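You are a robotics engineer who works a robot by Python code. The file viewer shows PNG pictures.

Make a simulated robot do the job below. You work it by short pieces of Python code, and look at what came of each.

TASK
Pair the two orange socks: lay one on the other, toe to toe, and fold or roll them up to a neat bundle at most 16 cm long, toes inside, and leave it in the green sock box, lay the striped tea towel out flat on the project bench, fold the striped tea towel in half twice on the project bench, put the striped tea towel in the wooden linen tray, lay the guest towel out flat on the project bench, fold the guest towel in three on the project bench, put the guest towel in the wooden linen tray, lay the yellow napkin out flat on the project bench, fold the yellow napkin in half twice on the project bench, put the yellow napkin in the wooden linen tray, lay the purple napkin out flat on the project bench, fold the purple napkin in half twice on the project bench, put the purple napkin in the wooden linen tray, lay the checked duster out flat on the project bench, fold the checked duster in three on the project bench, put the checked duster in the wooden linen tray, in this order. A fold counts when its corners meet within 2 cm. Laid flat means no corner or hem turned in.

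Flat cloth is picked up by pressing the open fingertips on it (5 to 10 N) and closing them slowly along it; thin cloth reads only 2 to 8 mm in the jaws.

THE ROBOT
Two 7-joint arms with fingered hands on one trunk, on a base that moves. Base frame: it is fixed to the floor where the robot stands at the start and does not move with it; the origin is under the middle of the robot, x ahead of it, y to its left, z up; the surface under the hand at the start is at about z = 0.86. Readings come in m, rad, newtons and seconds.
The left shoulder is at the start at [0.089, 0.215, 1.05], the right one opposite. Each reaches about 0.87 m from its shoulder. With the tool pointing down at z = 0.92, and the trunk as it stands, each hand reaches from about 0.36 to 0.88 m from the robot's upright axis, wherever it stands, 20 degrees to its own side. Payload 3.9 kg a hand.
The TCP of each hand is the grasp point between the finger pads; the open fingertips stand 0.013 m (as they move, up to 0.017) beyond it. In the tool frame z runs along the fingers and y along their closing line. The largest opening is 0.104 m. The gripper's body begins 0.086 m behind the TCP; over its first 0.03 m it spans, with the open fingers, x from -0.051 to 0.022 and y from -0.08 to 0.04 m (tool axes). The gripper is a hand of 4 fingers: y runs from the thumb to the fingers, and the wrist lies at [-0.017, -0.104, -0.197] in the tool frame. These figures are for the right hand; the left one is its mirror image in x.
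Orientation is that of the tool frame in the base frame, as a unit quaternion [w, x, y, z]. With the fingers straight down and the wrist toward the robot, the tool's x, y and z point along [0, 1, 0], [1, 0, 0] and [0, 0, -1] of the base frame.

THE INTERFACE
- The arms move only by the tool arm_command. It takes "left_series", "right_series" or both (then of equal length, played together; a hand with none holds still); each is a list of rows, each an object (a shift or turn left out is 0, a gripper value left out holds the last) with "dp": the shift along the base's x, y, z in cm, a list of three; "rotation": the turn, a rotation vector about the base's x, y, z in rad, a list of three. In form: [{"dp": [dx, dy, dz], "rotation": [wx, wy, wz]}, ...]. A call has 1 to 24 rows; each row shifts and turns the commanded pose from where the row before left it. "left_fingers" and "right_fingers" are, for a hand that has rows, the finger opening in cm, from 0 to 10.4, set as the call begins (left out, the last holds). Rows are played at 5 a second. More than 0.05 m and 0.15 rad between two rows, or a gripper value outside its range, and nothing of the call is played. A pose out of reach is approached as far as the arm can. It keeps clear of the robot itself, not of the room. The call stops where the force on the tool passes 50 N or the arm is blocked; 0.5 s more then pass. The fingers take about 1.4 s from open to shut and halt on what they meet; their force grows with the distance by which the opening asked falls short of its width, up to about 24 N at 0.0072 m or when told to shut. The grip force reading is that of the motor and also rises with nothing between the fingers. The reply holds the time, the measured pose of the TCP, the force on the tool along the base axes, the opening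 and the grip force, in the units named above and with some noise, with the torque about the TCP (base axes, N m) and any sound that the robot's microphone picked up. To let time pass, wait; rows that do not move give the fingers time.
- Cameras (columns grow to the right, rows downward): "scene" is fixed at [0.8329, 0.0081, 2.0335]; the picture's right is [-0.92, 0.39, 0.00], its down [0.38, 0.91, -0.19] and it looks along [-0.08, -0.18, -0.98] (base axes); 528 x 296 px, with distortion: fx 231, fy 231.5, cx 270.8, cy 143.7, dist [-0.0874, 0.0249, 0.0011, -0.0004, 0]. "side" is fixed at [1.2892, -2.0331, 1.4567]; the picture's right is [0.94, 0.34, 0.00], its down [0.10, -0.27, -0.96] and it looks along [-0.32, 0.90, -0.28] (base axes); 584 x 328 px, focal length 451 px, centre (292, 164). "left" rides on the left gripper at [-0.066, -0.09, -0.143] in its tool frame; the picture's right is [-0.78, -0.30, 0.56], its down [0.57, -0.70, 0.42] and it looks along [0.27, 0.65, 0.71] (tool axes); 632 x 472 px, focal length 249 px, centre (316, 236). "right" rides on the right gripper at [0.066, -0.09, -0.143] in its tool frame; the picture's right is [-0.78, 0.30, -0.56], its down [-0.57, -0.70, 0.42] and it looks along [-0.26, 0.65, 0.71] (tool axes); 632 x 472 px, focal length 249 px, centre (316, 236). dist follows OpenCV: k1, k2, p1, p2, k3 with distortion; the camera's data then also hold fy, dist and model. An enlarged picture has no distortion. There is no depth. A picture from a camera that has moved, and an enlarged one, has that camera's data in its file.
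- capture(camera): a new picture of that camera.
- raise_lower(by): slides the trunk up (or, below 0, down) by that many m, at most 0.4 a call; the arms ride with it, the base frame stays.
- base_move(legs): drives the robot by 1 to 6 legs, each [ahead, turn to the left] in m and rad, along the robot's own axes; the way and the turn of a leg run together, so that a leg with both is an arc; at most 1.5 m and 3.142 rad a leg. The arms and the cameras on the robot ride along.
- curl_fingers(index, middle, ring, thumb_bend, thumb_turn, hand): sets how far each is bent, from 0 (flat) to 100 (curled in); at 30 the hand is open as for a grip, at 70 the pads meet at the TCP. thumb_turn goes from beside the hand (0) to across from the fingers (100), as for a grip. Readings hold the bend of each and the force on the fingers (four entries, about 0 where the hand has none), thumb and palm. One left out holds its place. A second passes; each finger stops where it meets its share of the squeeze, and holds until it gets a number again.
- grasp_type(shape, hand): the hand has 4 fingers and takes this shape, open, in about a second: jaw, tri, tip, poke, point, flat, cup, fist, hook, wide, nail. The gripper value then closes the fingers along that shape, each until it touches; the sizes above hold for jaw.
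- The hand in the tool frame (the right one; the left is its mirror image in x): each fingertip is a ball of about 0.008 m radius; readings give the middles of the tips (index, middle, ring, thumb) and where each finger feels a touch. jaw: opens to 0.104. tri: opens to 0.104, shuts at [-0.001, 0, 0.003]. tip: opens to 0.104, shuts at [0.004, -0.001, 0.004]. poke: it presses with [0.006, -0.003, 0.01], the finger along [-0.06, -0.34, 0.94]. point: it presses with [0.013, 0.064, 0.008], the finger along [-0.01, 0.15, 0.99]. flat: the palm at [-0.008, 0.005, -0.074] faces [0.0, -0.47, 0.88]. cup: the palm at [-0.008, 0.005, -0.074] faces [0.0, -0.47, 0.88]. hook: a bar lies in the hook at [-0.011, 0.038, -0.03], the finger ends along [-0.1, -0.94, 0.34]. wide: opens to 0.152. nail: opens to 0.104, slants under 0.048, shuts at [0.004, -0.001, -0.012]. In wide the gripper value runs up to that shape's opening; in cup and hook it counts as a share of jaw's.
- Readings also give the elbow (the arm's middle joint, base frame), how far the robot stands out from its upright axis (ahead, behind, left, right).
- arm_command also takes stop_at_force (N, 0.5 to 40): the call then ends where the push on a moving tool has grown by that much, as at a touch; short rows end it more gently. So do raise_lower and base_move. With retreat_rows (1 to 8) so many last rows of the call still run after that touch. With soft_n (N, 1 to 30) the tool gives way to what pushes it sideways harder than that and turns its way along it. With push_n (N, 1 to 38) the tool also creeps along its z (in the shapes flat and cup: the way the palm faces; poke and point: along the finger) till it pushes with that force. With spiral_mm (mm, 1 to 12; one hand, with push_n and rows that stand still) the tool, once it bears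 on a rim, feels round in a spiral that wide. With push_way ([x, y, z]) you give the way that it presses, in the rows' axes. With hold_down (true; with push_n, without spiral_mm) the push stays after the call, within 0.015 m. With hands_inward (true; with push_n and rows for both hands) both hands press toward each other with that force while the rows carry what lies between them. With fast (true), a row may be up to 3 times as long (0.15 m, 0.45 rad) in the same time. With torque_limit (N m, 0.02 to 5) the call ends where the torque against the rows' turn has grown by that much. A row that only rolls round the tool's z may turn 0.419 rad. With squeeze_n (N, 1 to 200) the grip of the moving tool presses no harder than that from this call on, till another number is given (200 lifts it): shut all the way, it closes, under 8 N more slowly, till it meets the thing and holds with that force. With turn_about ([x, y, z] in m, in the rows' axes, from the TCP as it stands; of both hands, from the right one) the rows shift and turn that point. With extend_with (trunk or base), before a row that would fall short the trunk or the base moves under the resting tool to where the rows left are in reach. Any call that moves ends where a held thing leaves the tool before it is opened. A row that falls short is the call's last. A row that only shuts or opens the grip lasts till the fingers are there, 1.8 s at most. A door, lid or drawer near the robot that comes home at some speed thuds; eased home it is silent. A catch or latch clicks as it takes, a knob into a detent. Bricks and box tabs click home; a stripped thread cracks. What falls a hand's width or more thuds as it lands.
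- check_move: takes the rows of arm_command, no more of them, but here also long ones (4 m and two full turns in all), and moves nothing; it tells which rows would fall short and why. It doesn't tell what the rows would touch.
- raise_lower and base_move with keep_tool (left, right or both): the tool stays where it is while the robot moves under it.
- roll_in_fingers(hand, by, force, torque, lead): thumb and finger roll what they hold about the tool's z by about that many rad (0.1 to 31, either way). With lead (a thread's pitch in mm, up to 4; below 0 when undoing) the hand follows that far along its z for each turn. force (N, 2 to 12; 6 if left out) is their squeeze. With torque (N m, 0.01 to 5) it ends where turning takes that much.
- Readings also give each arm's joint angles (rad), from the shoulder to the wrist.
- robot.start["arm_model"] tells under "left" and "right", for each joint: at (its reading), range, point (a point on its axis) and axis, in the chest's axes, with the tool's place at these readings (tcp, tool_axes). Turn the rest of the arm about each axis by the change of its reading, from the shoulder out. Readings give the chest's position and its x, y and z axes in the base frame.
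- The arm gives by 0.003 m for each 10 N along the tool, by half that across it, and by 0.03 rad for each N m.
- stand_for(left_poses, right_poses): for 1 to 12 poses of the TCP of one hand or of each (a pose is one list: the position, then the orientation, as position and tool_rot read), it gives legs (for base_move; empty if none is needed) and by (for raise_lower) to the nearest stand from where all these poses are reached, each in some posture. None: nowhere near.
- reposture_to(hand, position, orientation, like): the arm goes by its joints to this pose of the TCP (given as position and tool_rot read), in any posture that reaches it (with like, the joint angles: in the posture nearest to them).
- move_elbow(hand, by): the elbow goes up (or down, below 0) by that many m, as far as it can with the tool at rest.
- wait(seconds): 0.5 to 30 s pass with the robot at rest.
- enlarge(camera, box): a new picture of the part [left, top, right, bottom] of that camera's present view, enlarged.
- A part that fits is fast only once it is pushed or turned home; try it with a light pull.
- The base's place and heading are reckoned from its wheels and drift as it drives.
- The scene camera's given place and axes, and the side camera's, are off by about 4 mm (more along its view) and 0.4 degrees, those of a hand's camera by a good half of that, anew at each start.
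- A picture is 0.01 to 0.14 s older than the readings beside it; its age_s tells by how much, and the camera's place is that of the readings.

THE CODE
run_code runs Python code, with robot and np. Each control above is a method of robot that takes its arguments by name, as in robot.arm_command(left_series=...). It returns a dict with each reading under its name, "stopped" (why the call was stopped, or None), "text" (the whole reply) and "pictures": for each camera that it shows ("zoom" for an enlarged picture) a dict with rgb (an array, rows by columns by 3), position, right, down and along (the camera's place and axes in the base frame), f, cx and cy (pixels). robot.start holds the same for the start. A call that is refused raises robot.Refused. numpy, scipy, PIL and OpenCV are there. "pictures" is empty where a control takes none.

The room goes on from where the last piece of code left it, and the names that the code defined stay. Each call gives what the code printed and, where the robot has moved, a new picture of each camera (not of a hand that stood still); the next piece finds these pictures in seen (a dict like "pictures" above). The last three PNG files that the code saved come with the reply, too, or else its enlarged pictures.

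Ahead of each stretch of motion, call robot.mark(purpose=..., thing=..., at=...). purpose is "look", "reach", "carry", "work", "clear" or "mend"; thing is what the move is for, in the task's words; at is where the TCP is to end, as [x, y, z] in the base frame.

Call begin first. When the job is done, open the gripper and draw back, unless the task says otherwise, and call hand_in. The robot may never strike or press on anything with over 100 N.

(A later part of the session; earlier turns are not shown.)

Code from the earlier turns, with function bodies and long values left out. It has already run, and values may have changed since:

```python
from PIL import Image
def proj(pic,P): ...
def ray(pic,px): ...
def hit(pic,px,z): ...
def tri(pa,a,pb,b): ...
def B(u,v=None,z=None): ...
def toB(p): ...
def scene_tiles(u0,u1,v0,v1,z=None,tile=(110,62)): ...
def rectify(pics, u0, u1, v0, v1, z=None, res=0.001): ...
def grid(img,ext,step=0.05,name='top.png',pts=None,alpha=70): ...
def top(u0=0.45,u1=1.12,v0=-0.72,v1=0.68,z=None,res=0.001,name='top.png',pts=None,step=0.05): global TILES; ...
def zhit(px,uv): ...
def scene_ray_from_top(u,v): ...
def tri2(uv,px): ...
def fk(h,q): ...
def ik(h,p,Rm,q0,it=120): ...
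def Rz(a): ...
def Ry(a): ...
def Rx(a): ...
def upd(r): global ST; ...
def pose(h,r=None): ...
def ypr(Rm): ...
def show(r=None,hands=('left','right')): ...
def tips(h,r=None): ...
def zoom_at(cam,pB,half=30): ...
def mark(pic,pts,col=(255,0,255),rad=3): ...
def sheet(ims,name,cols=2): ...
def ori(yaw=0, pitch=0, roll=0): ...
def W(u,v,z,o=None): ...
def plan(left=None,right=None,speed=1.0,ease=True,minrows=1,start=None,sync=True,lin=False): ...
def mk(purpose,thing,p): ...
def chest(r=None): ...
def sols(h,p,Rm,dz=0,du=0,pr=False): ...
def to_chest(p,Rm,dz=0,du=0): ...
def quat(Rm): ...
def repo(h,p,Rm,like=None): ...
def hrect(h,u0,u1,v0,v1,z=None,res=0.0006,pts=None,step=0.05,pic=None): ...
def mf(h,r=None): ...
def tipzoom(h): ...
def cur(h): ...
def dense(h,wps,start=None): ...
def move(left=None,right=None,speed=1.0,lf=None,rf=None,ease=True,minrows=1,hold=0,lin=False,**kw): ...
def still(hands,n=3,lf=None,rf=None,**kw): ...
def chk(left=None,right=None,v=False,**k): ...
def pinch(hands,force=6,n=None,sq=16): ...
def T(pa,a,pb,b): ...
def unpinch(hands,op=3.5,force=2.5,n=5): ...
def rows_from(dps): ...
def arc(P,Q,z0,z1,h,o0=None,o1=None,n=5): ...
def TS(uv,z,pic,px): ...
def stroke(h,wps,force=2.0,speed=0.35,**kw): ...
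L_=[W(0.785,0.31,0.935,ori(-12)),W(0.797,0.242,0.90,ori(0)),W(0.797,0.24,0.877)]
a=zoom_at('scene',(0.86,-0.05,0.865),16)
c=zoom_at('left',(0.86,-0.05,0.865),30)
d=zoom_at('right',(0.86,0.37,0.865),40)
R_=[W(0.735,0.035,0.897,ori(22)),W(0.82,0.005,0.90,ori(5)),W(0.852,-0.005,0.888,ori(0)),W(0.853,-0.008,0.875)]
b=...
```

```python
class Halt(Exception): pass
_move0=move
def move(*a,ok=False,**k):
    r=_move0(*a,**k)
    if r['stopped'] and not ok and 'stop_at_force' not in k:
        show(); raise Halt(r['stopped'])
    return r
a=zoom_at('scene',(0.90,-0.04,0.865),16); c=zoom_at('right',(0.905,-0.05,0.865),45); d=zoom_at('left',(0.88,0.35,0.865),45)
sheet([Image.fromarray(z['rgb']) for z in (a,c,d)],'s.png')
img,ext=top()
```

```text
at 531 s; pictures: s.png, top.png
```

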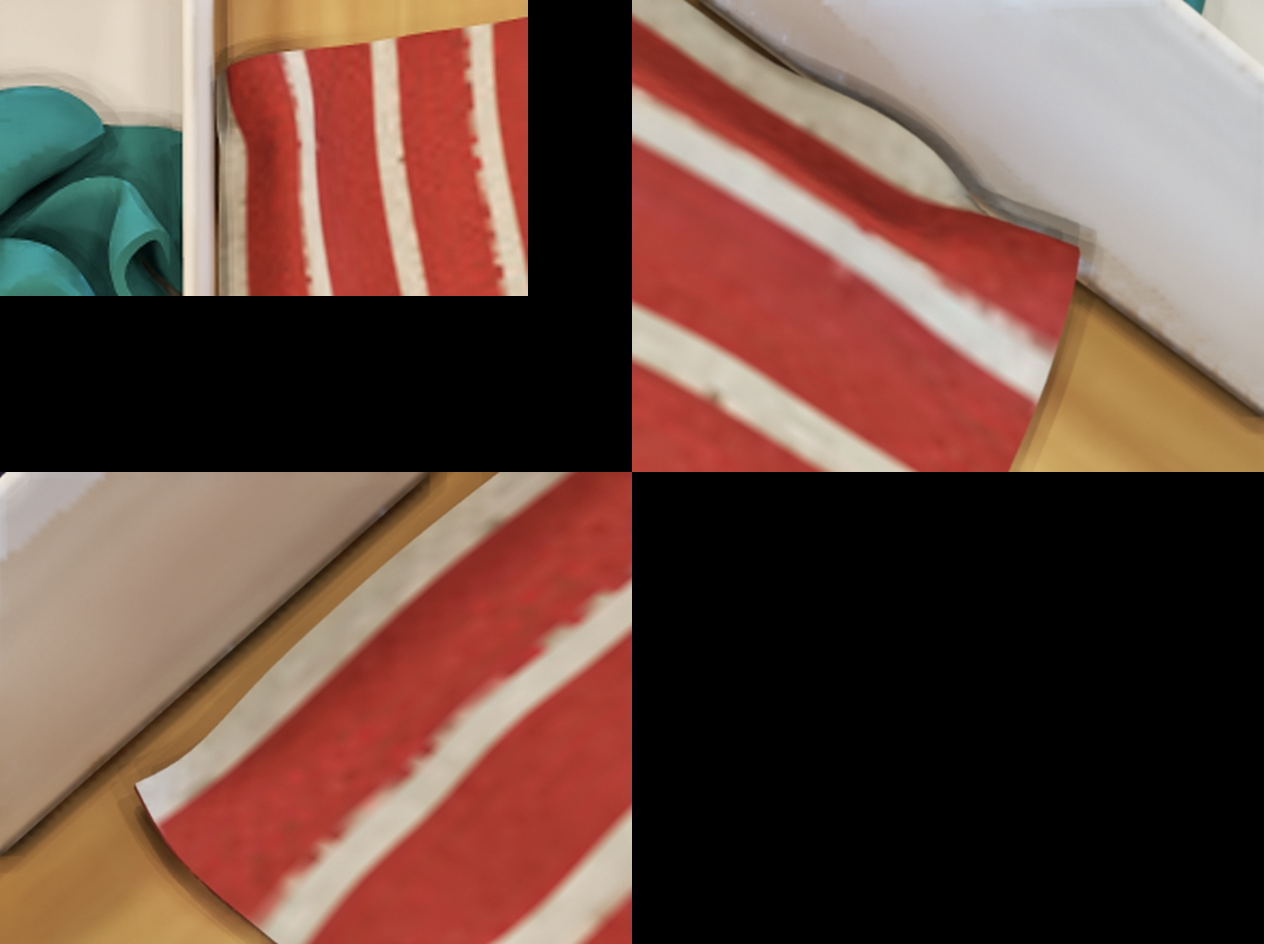

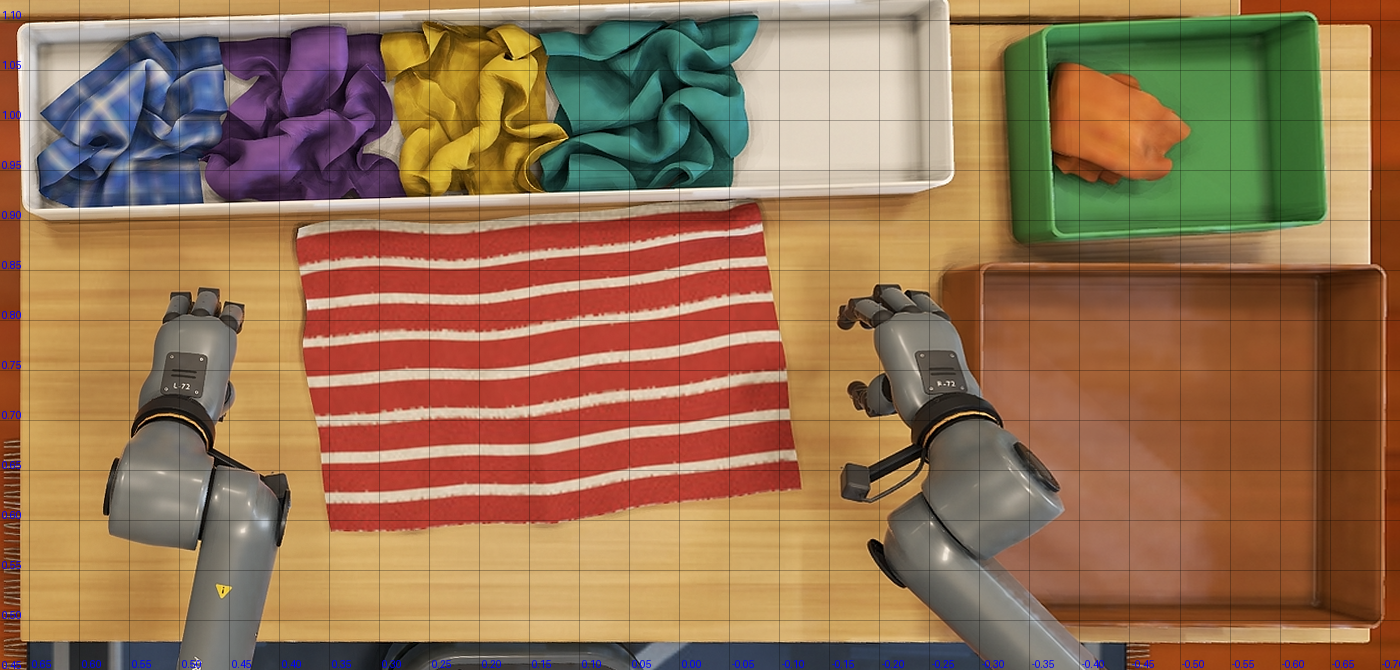

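```python
L_=[W(0.66,0.345,0.92,ori(0)),W(0.637,0.322,0.892,ori(3)),W(0.635,0.32,0.877)]
R_=[W(0.69,-0.095,0.92,ori(3)),W(0.676,-0.083,0.892,ori(5)),W(0.675,-0.082,0.877)]
L2=[W(0.59,0.327,0.8745,ori(0))]; R2=[W(0.59,-0.084,0.8745,ori(0))]
if chk(L_+L2,R_+R2):
    mk('mend','striped tea towel',(0.59,-0.084,0.875))
    move(L_,R_,speed=0.8)
    still(['left','right'],3,push_n=3)
    move(L2,R2,speed=0.3,push_n=3); show()
    img,ext=top(0.45,0.95,-0.2,0.5,res=0.0006)
```

```text
t 535.7 stopped None
 left  p [0.5911 0.3269 0.873 ] ypr [ 0.3 -0.2 -0.1] F [ 0.6 -0.5  3.6] open 0.047 gf 0.1 ff [0.1, 0.0, 0.0, 0.0, 0.0, 0.0] elb [0.16 0.45 1.02]
 right p [ 0.5903 -0.0815  0.8727] ypr [ 0.2  0.2 -0. ] F [0.8 0.8 1.2] open 0.0465 gf 0.0 ff [0.0, 0.0, 0.0, 0.0, 0.0, 0.0] elb [ 0.25 -0.36  1.08]
at 536 s; pictures: scene, right, left, side, top.png
```

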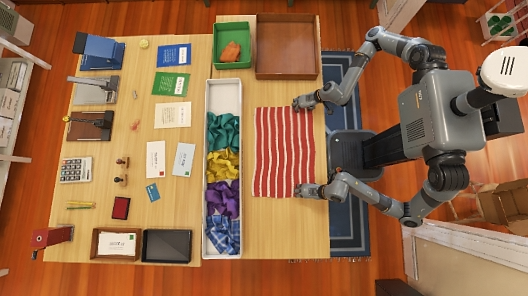

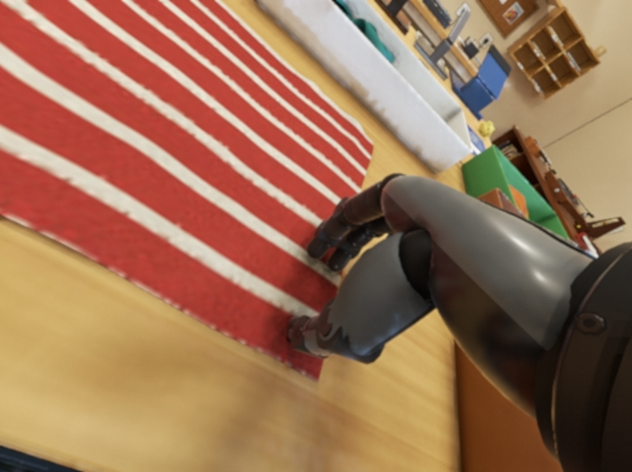

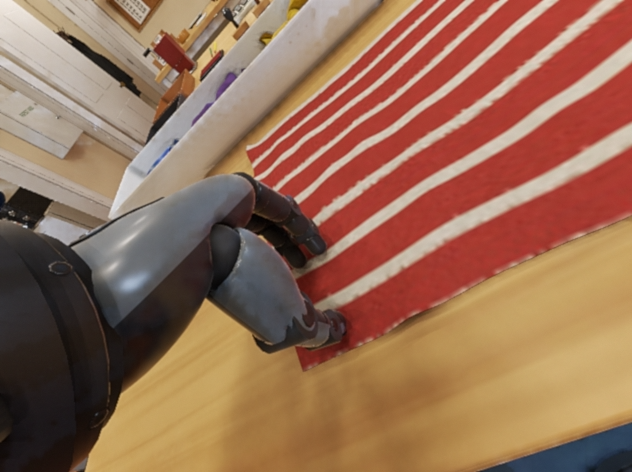

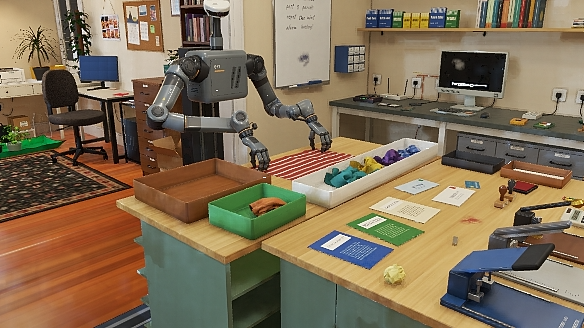

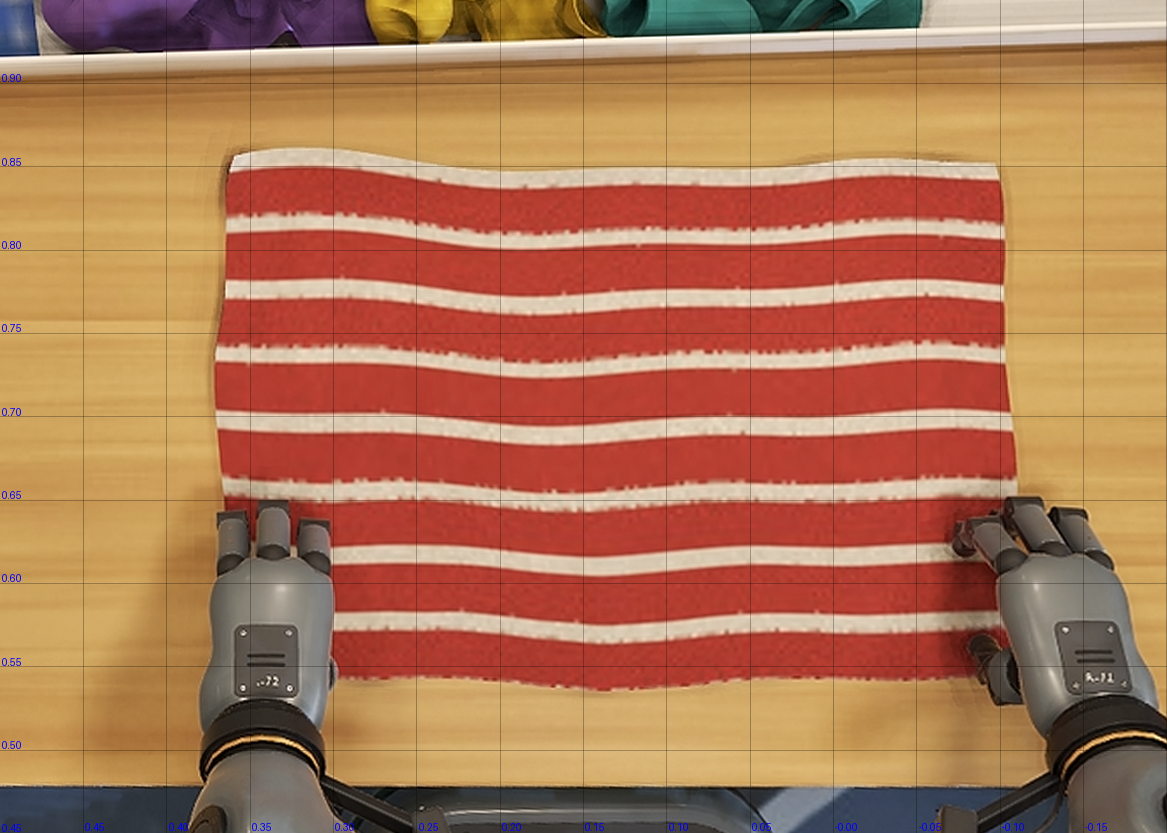

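```python
L_=[W(0.60,0.33,0.905),W(0.66,0.342,0.93),W(0.70,0.348,0.925)]
R_=[W(0.60,-0.083,0.905),W(0.66,-0.085,0.93),W(0.70,-0.085,0.925)]
mk('reach','striped tea towel',(0.70,-0.085,0.875))
move(L_,R_,speed=0.7,hold=6); show()
im=hrect('left',0.56,0.88,0.2,0.42,z=0.862,res=0.0005,step=0.02); im2=hrect('right',0.56,0.88,-0.16,0.06,z=0.862,res=0.0005,step=0.02)
sheet([im,im2],'s.png')
img,ext=top(0.45,0.95,-0.2,0.5,res=0.0007)
```

```text
t 538.0 stopped None
 left  p [0.6982 0.3483 0.9243] ypr [0.2 0.  0. ] F [-0.6 -0.1 -0.2] open 0.0464 gf 0.0 ff [0.0, 0.0, 0.0, 0.1, 0.0, 0.0] elb [0.27 0.44 1.03]
 right p [ 0.7007 -0.0838  0.926 ] ypr [ 0.2  0.1 -0.1] F [-0.2  0.   0.1] open 0.0456 gf 0.1 ff [0.0, 0.0, 0.0, 0.0, 0.1, 0.0] elb [ 0.33 -0.33  1.1 ]
at 538 s; pictures: scene, right, left, side, s.png, top.png
```

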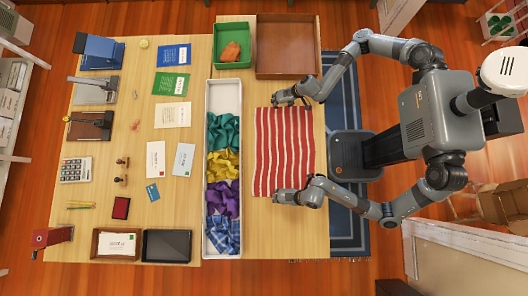

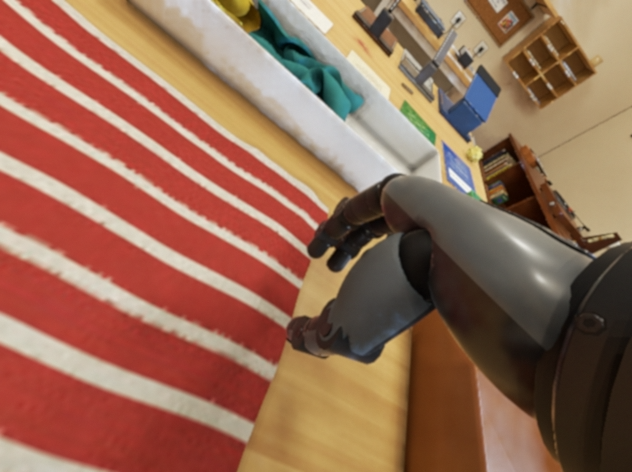

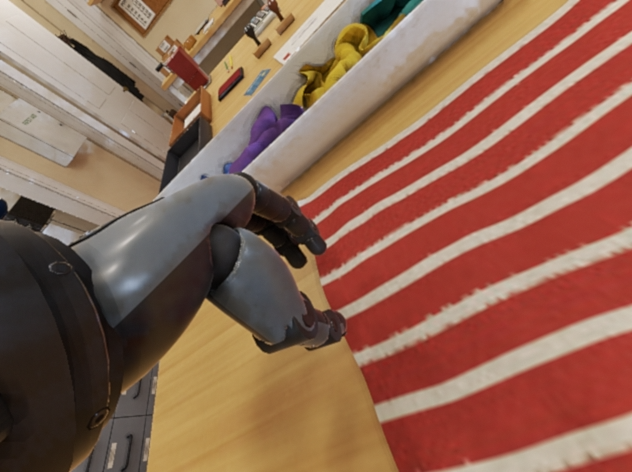

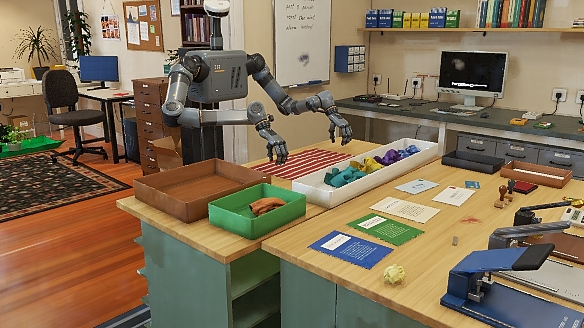

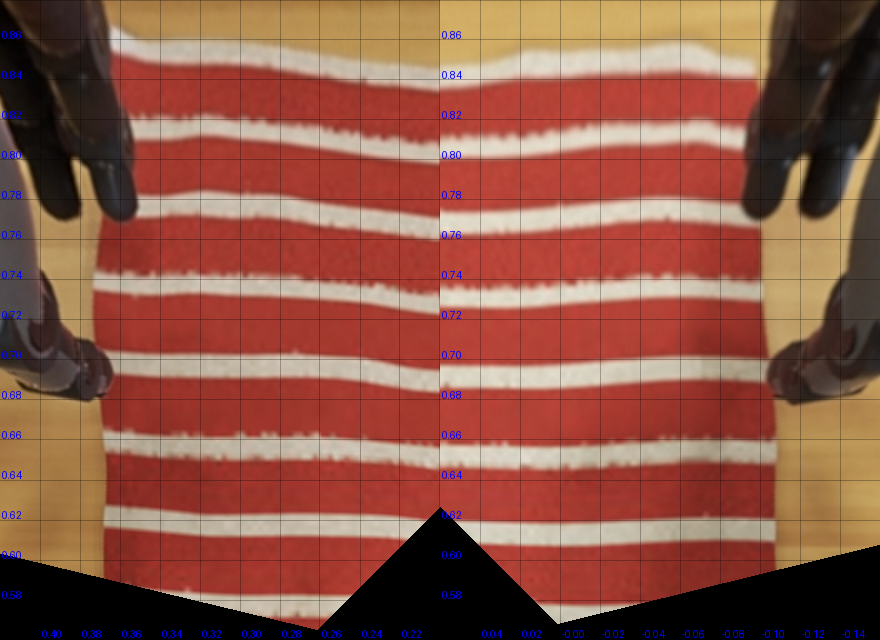

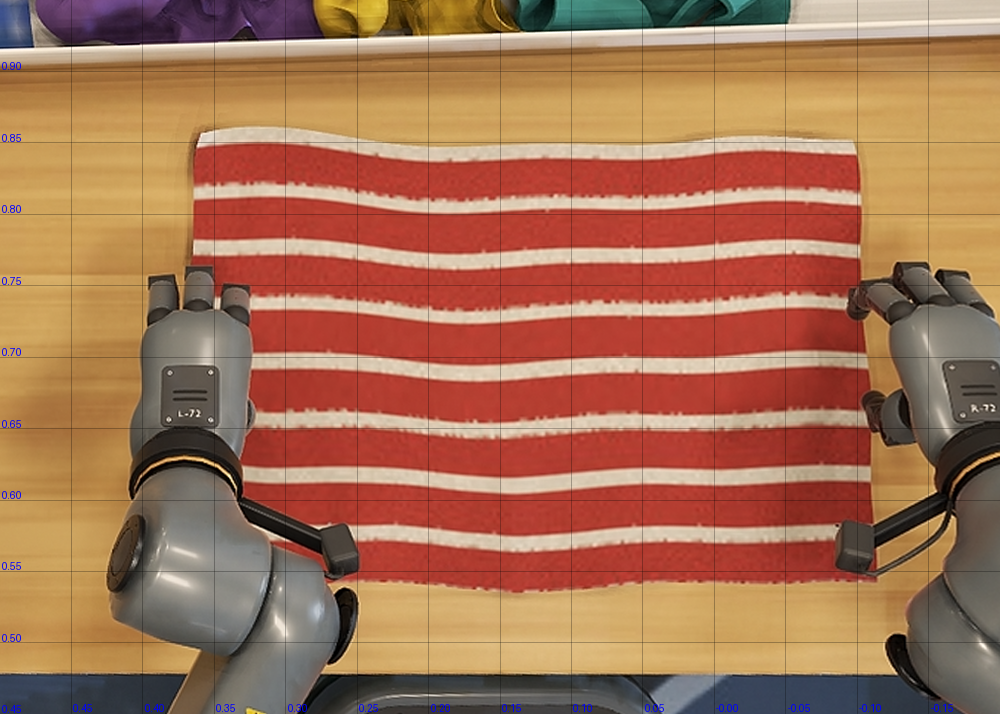

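```python
move([W(0.701,0.349,0.877)],[W(0.698,-0.082,0.877)],speed=0.5,minrows=3)
pinch(['left','right'],7)
mk('work','striped tea towel',(0.72,-0.083,0.93))
move([W(0.718,0.35,0.93)],[W(0.716,-0.083,0.93)],speed=0.5,squeeze_n=18,minrows=4); show()
z1=tipzoom('left'); z2=tipzoom('right'); b=zoom_at('side',(0.72,0.13,0.9),70)
sheet([Image.fromarray(z['rgb']) for z in (z1,z2,b)],'s.png')
```

```text
pinch [('left', np.float64(0.8738), 0.0, 7.1, [-1.5, -0.1, 7.2]), ('right', np.float64(0.8738), 0.0, 7.0, [-0.7, -0.0, 7.0])]
t 544.2 stopped None
 left  p [0.7171 0.3506 0.93  ] ypr [ 0.3  0.1 -0.1] F [-0.1 -0.3 -0.1] open 0.0 gf 18.0 ff [0.0, 0.1, 0.0, 0.0, 0.0, 0.0] elb [0.28 0.44 1.04]
 right p [ 0.715  -0.0856  0.9277] ypr [0.1 0.1 0.1] F [-0.5  1.7 -0.9] open 0.0 gf 18.4 ff [0.1, 0.1, 0.0, 0.1, 0.0, 0.1] elb [ 0.34 -0.32  1.1 ]
at 545 s; pictures: scene, right, left, side, s.png
```

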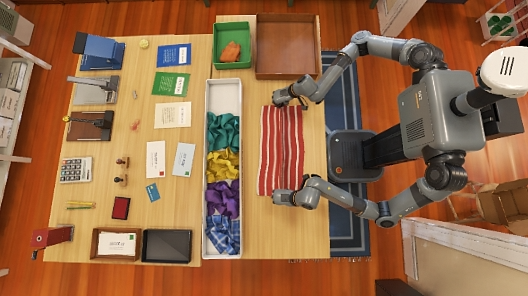

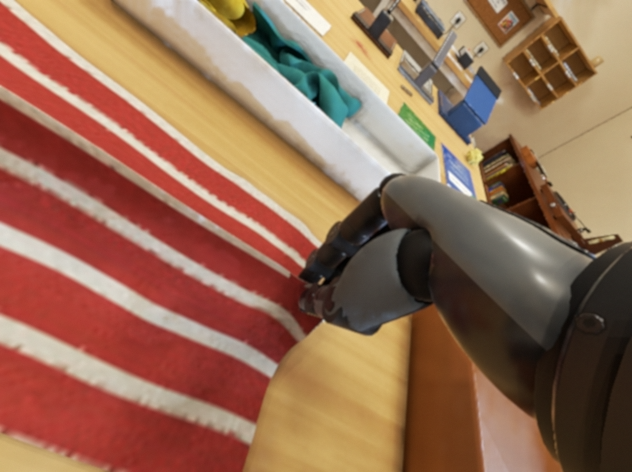

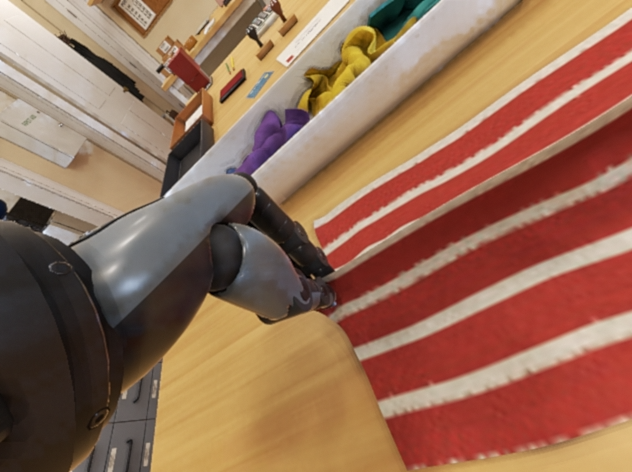

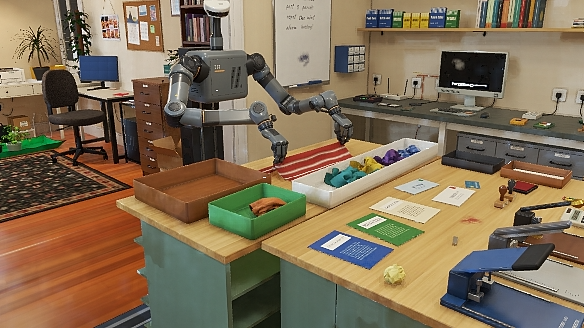

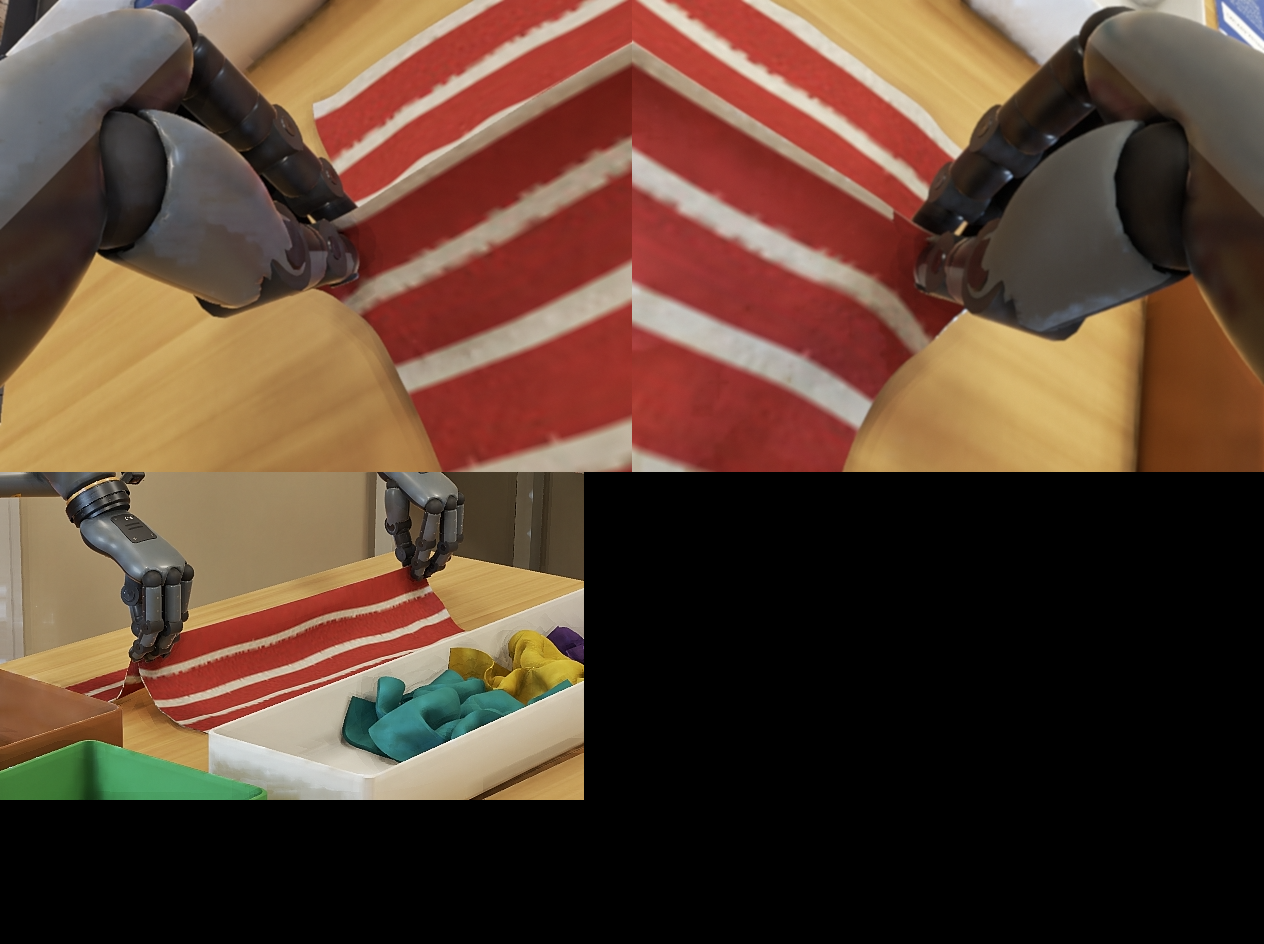

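```python
L_=[W(0.745,0.35,0.99,ori(0,3)),W(0.775,0.35,1.035,ori(0,8))]; R_=[W(0.745,-0.083,0.99,ori(0,3)),W(0.775,-0.083,1.035,ori(0,8))]
path=[(0.74,1.01,14),(0.69,0.97,20),(0.64,0.925,26),(0.60,0.895,30),(0.585,0.883,30)]
L2=[W(u,0.35,z,ori(0,p)) for u,z,p in path]; R2=[W(u,-0.083,z,ori(0,p)) for u,z,p in path]
if chk(L_+L2,R_+R2):
    move(L_,R_,speed=0.5,hold=2); show()
    b=zoom_at('side',(0.77,-0.05,0.95),35); b2=zoom_at('side',(0.77,0.3,0.95),35)
    c=robot.capture(camera='left')['pictures']['left']; d=robot.capture(camera='right')['pictures']['right']
    sheet([Image.fromarray(z['rgb']) for z in (b,b2)],'s.png')
```

```text
t 547.4 stopped None
 left  p [0.7746 0.3532 1.0348] ypr [-0.  -7.6 -0.2] F [ 0.2 -1.5  1.6] open 0.0 gf 17.6 ff [0.0, 0.0, 0.0, 0.0, 0.1, 0.0] elb [0.33 0.44 1.07]
 right p [ 0.7759 -0.0808  1.0364] ypr [-0.2 -8.   0.1] F [ 0.5  0.7 -0.3] open 0.0 gf 18.0 ff [0.1, 0.0, 0.1, 0.0, 0.0, 0.0] elb [ 0.37 -0.31  1.14]
at 548 s; pictures: scene, right, left, side, s.png
```

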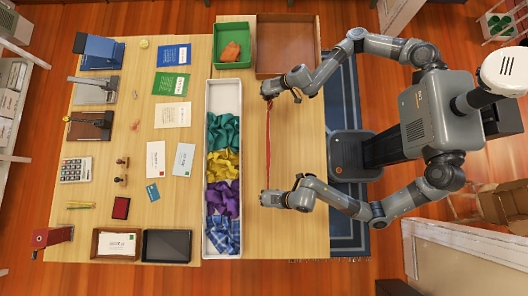

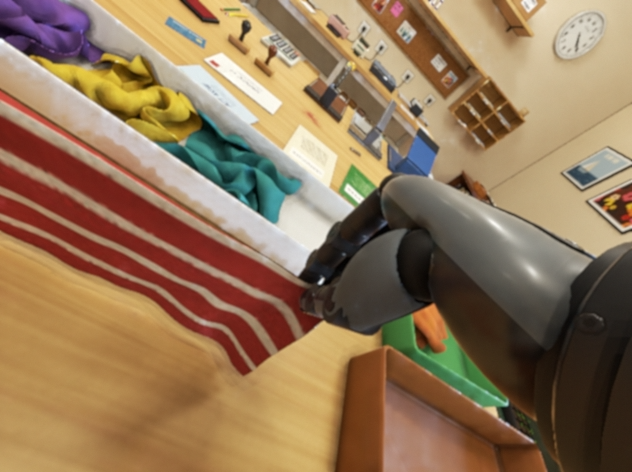

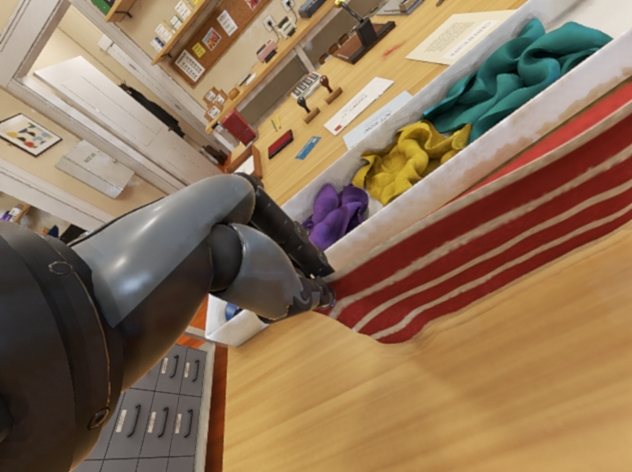

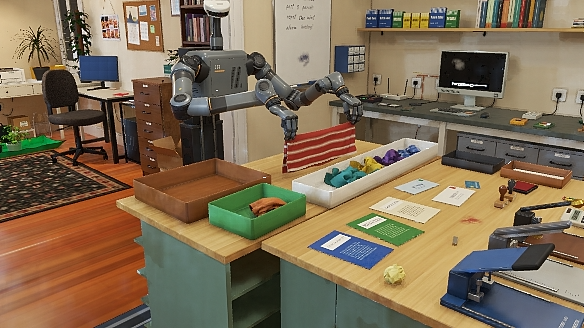

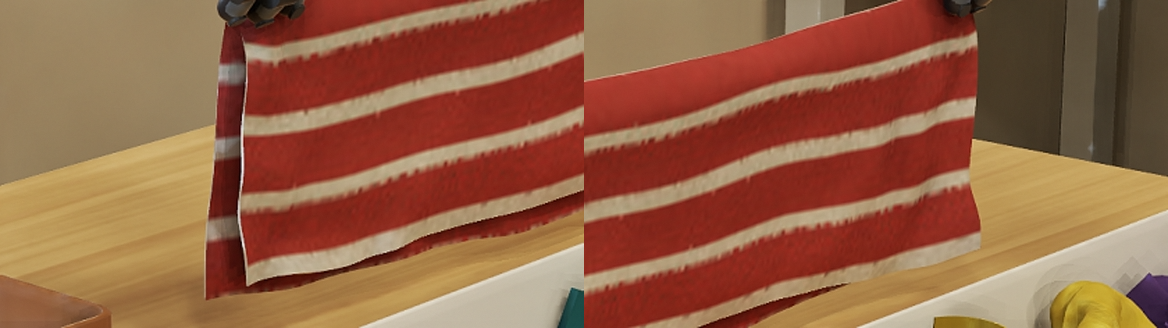

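```python
mk('work','striped tea towel',(0.585,-0.083,0.883))
move(L2,R2,speed=0.45,hold=1); show()
img,ext=top(0.45,0.95,-0.2,0.5,res=0.0007)
z1=tipzoom('left'); z2=tipzoom('right'); b=zoom_at('side',(0.65,0.0,0.88),40)
sheet([Image.fromarray(z['rgb']) for z in (z1,z2,b)],'s.png')
```

```text
t 551.6 stopped None
 left  p [0.5855 0.3482 0.8808] ypr [  0.2 -30.1   0.2] F [ 0.7 -0.9  1.2] open 0.0 gf 18.0 ff [0.0, 0.1, 0.0, 0.0, 0.1, 0.0] elb [0.05 0.38 1.  ]
 right p [ 0.5831 -0.0834  0.8815] ypr [  0.2 -30.   -0.4] F [-0.3  1.4  0.1] open 0.0 gf 18.7 ff [0.1, 0.0, 0.0, 0.0, 0.0, 0.0] elb [ 0.17 -0.35  1.06]
at 552 s; pictures: scene, right, left, side, top.png, s.png
```

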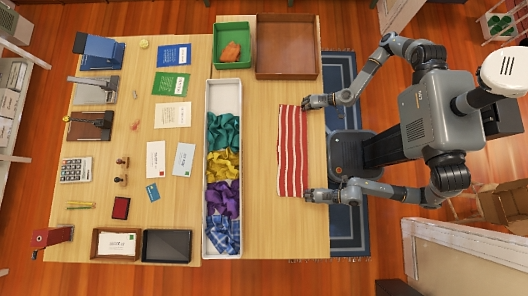

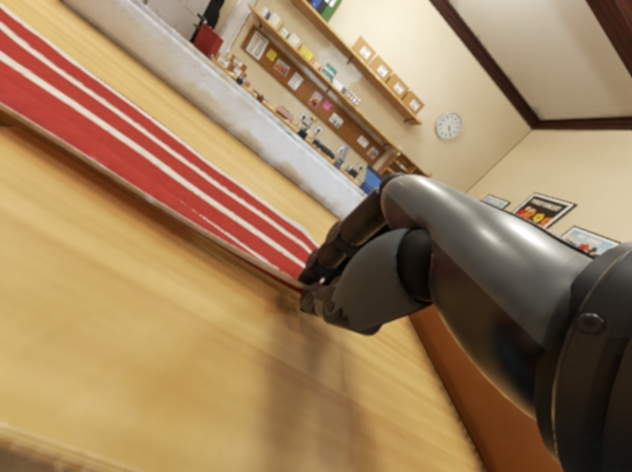

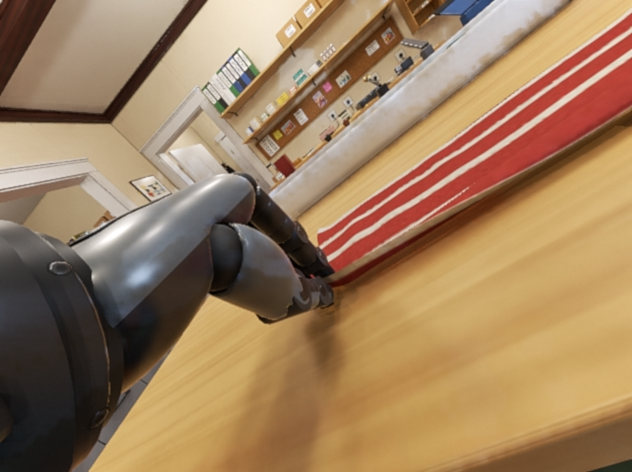

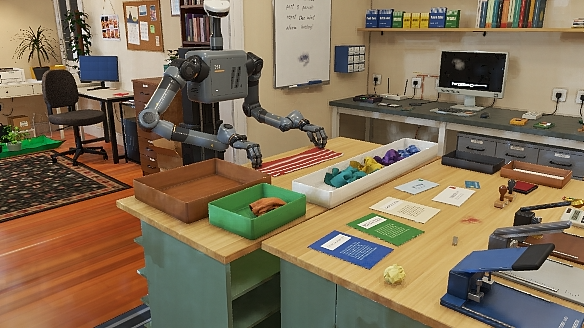

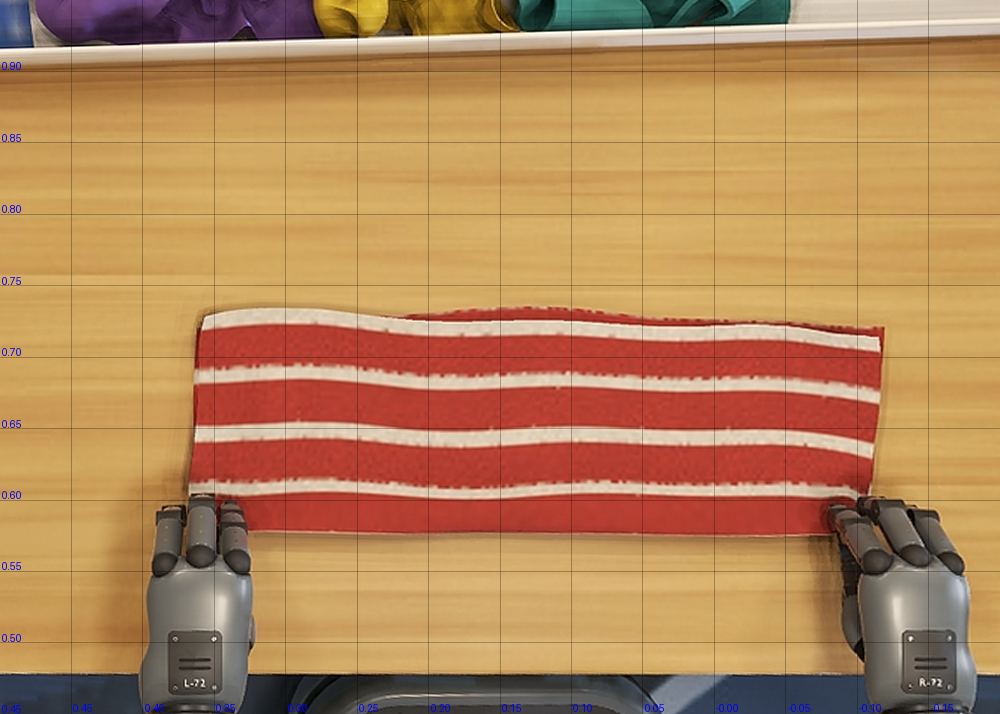

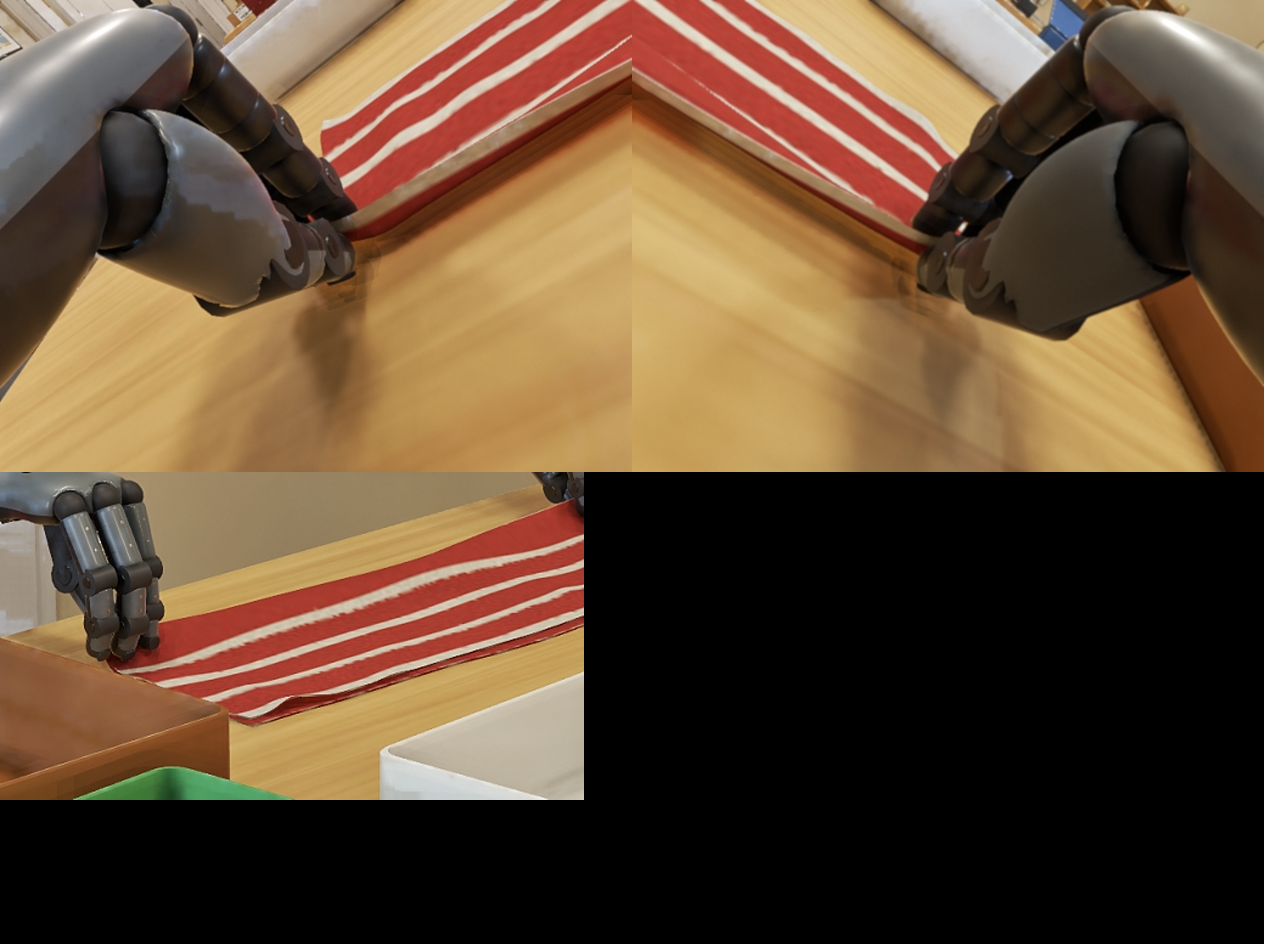

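```python
mk('clear','striped tea towel',(0.55,-0.09,0.95))
L_=[W(0.58,0.35,0.884),W(0.553,0.35,0.895,ori(0,28)),W(0.54,0.35,0.93,ori(-12,18)),W(0.55,0.33,0.965,ori(-35,8))]
R_=[W(0.578,-0.084,0.884),W(0.553,-0.084,0.895,ori(0,28)),W(0.54,-0.085,0.93,ori(12,18)),W(0.555,-0.075,0.965,ori(35,8))]
if chk(L_,R_):
    still(['left','right'],2,lf=1.5,rf=1.5)
    move(L_,R_,speed=0.8,hold=2); show()
    img,ext=top(0.45,0.95,-0.2,0.5,res=0.0007)
    b=zoom_at('side',(0.65,0.1,0.88),55); Image.fromarray(b['rgb']).save('s.png')
```

```text
t 555.1 stopped None
 left  p [0.5515 0.3271 0.9649] ypr [-35.1  -8.4  -0. ] F [ 0.4 -0.8 -0.1] open 0.0148 gf 0.1 ff [0.0, 0.1, 0.0, 0.0, 0.1, 0.1] elb [0.15 0.58 1.23]
 right p [ 0.5563 -0.0742  0.9646] ypr [34.7 -7.9  0.2] F [ 0.1 -0.1  0.2] open 0.0149 gf 0.1 ff [0.1, 0.0, 0.0, 0.0, 0.0, 0.1] elb [ 0.24 -0.43  1.22]
at 555 s; pictures: scene, right, left, side, top.png, s.png
```

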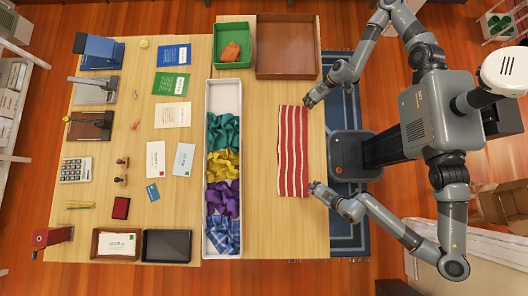

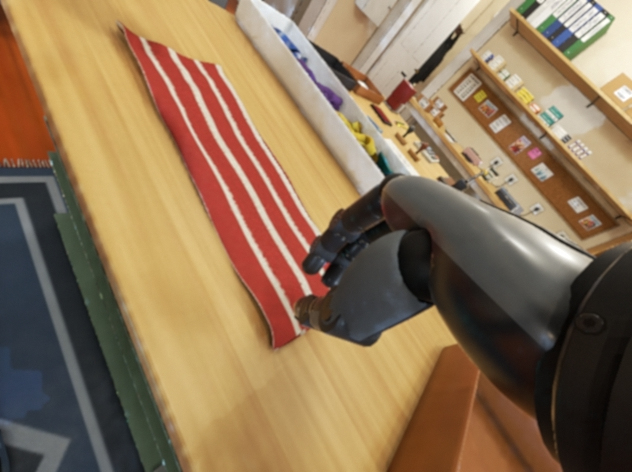

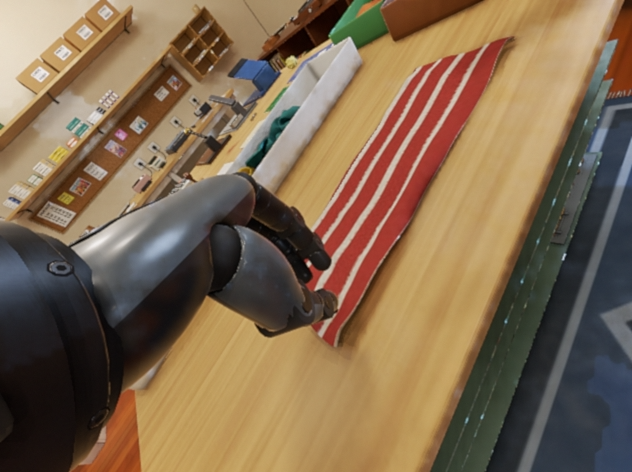

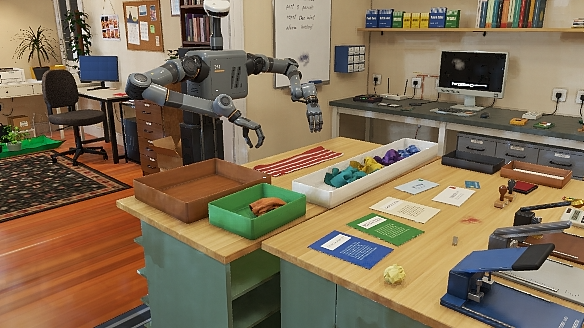

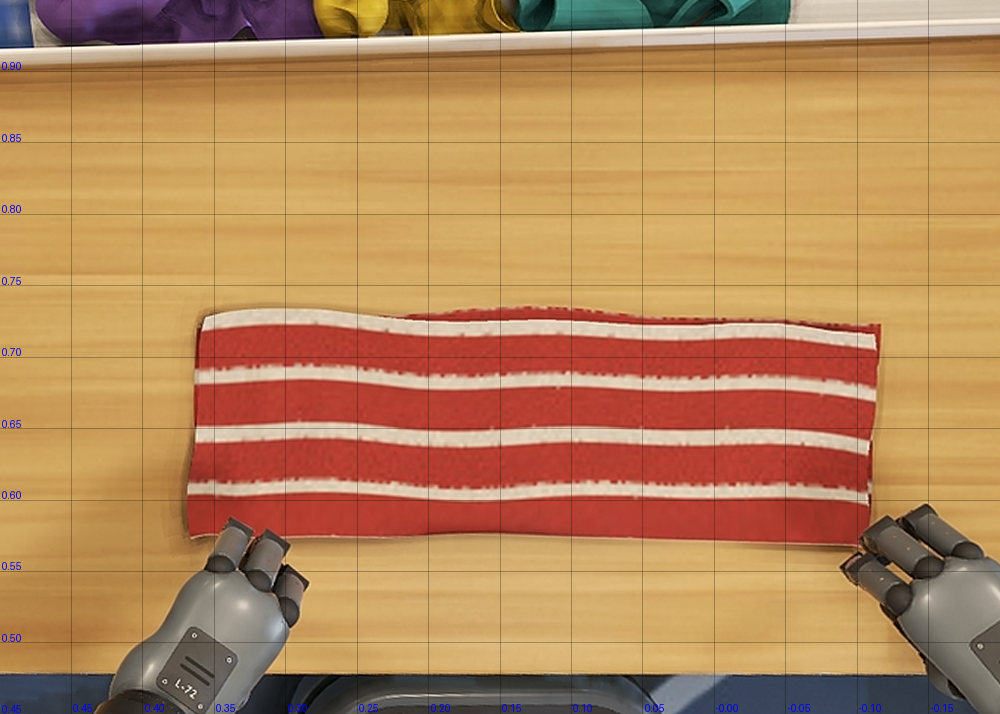

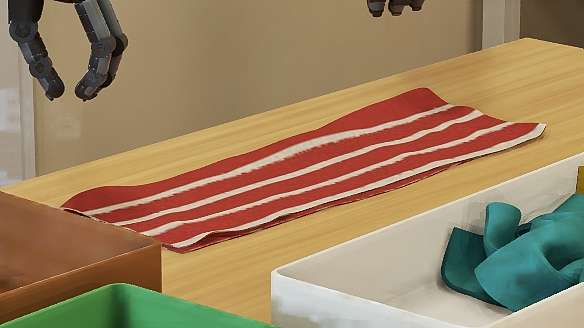

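```python
L_=[W(0.575,0.24,0.965,ori(-68,2)),W(0.597,0.15,0.935,ori(-88)),W(0.598,0.131,0.905,ori(-90))]
R_=[W(0.64,0.01,0.97,ori(68,2)),W(0.70,0.105,0.935,ori(88)),W(0.704,0.126,0.905,ori(90))]
L1=[W(0.598,0.131,0.877)]; R1=[W(0.704,0.126,0.877)]
path=[(0.16,0.98,0),(0.22,1.07,0),(0.27,1.12,3),(0.24,1.09,8),(0.17,1.03,14),(0.10,0.965,20),(0.04,0.91,25),(0.01,0.886,25)]
L2=[W(0.598,v+0.002,z,ori(-90,-p)) for v,z,p in path]; R2=[W(0.704,v-0.002,z,ori(90,p)) for v,z,p in path]
print(chk(L_+L1,R_+R1,v=True)); print(chk(L_+L1+L2,R_+R1+R2,v=True))
```

```text
11 rows: every row is in reach
True
29 rows: every row is in reach
True
at 555 s; pictures: scene, side
```

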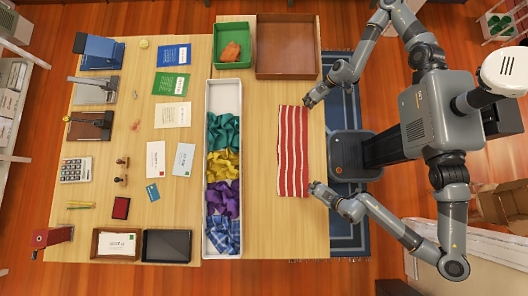

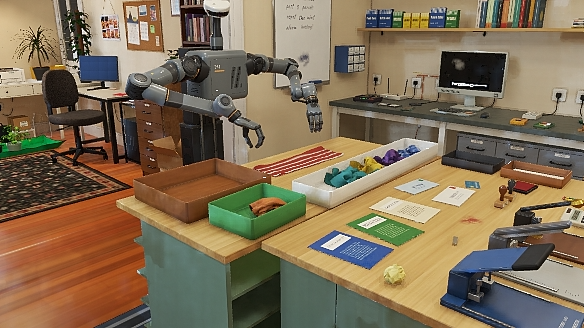

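```python
mk('reach','striped tea towel',(0.704,0.126,0.876))
move(L_+L1,R_+R1,speed=0.85,lf=5.2,rf=5.2); show()
pinch(['left','right'],7)
mk('work','striped tea towel',(0.704,0.135,0.93))
move([W(0.598,0.139,0.93)],[W(0.704,0.135,0.93)],speed=0.5,squeeze_n=18,minrows=4); show()
z1=tipzoom('left'); z2=tipzoom('right'); b=zoom_at('side',(0.66,0.12,0.9),45)
sheet([Image.fromarray(z['rgb']) for z in (z1,z2,b)],'s.png')
```

```text
t 557.8 stopped None
 left  p [0.5982 0.1327 0.8772] ypr [-89.8   0.2   0.1] F [ 0.2 -0.1  0.9] open 0.0501 gf 0.0 ff [0.0, 0.0, 0.0, 0.0, 0.0, 0.1] elb [0.35 0.46 1.12]
 right p [0.7057 0.1254 0.8775] ypr [90.  -0.1  0.2] F [0.3 0.3 1.2] open 0.0506 gf 0.0 ff [0.0, 0.1, 0.0, 0.0, 0.0, 0.0] elb [ 0.45 -0.18  1.17]
pinch [('left', np.float64(0.8744), 0.0, 7.2, [-0.0, -1.0, 7.0]), ('right', np.float64(0.8757), 0.002, 6.9, [-0.6, 0.2, 7.0])]
t 563.0 stopped None
 left  p [0.5988 0.1384 0.9281] ypr [-89.8   0.3   0.2] F [ 1.6 -0.3 -0.2] open 0.0 gf 18.2 ff [0.1, 0.0, 0.0, 0.0, 0.1, 0.0] elb [0.36 0.48 1.13]
 right p [0.7059 0.1338 0.9278] ypr [90.  -0.   0.4] F [-1.9  1.7 -0.2] open 0.0 gf 17.7 ff [0.0, 0.0, 0.1, 0.0, 0.0, 0.0] elb [ 0.45 -0.19  1.19]
at 563 s; pictures: scene, right, left, side, s.png
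```

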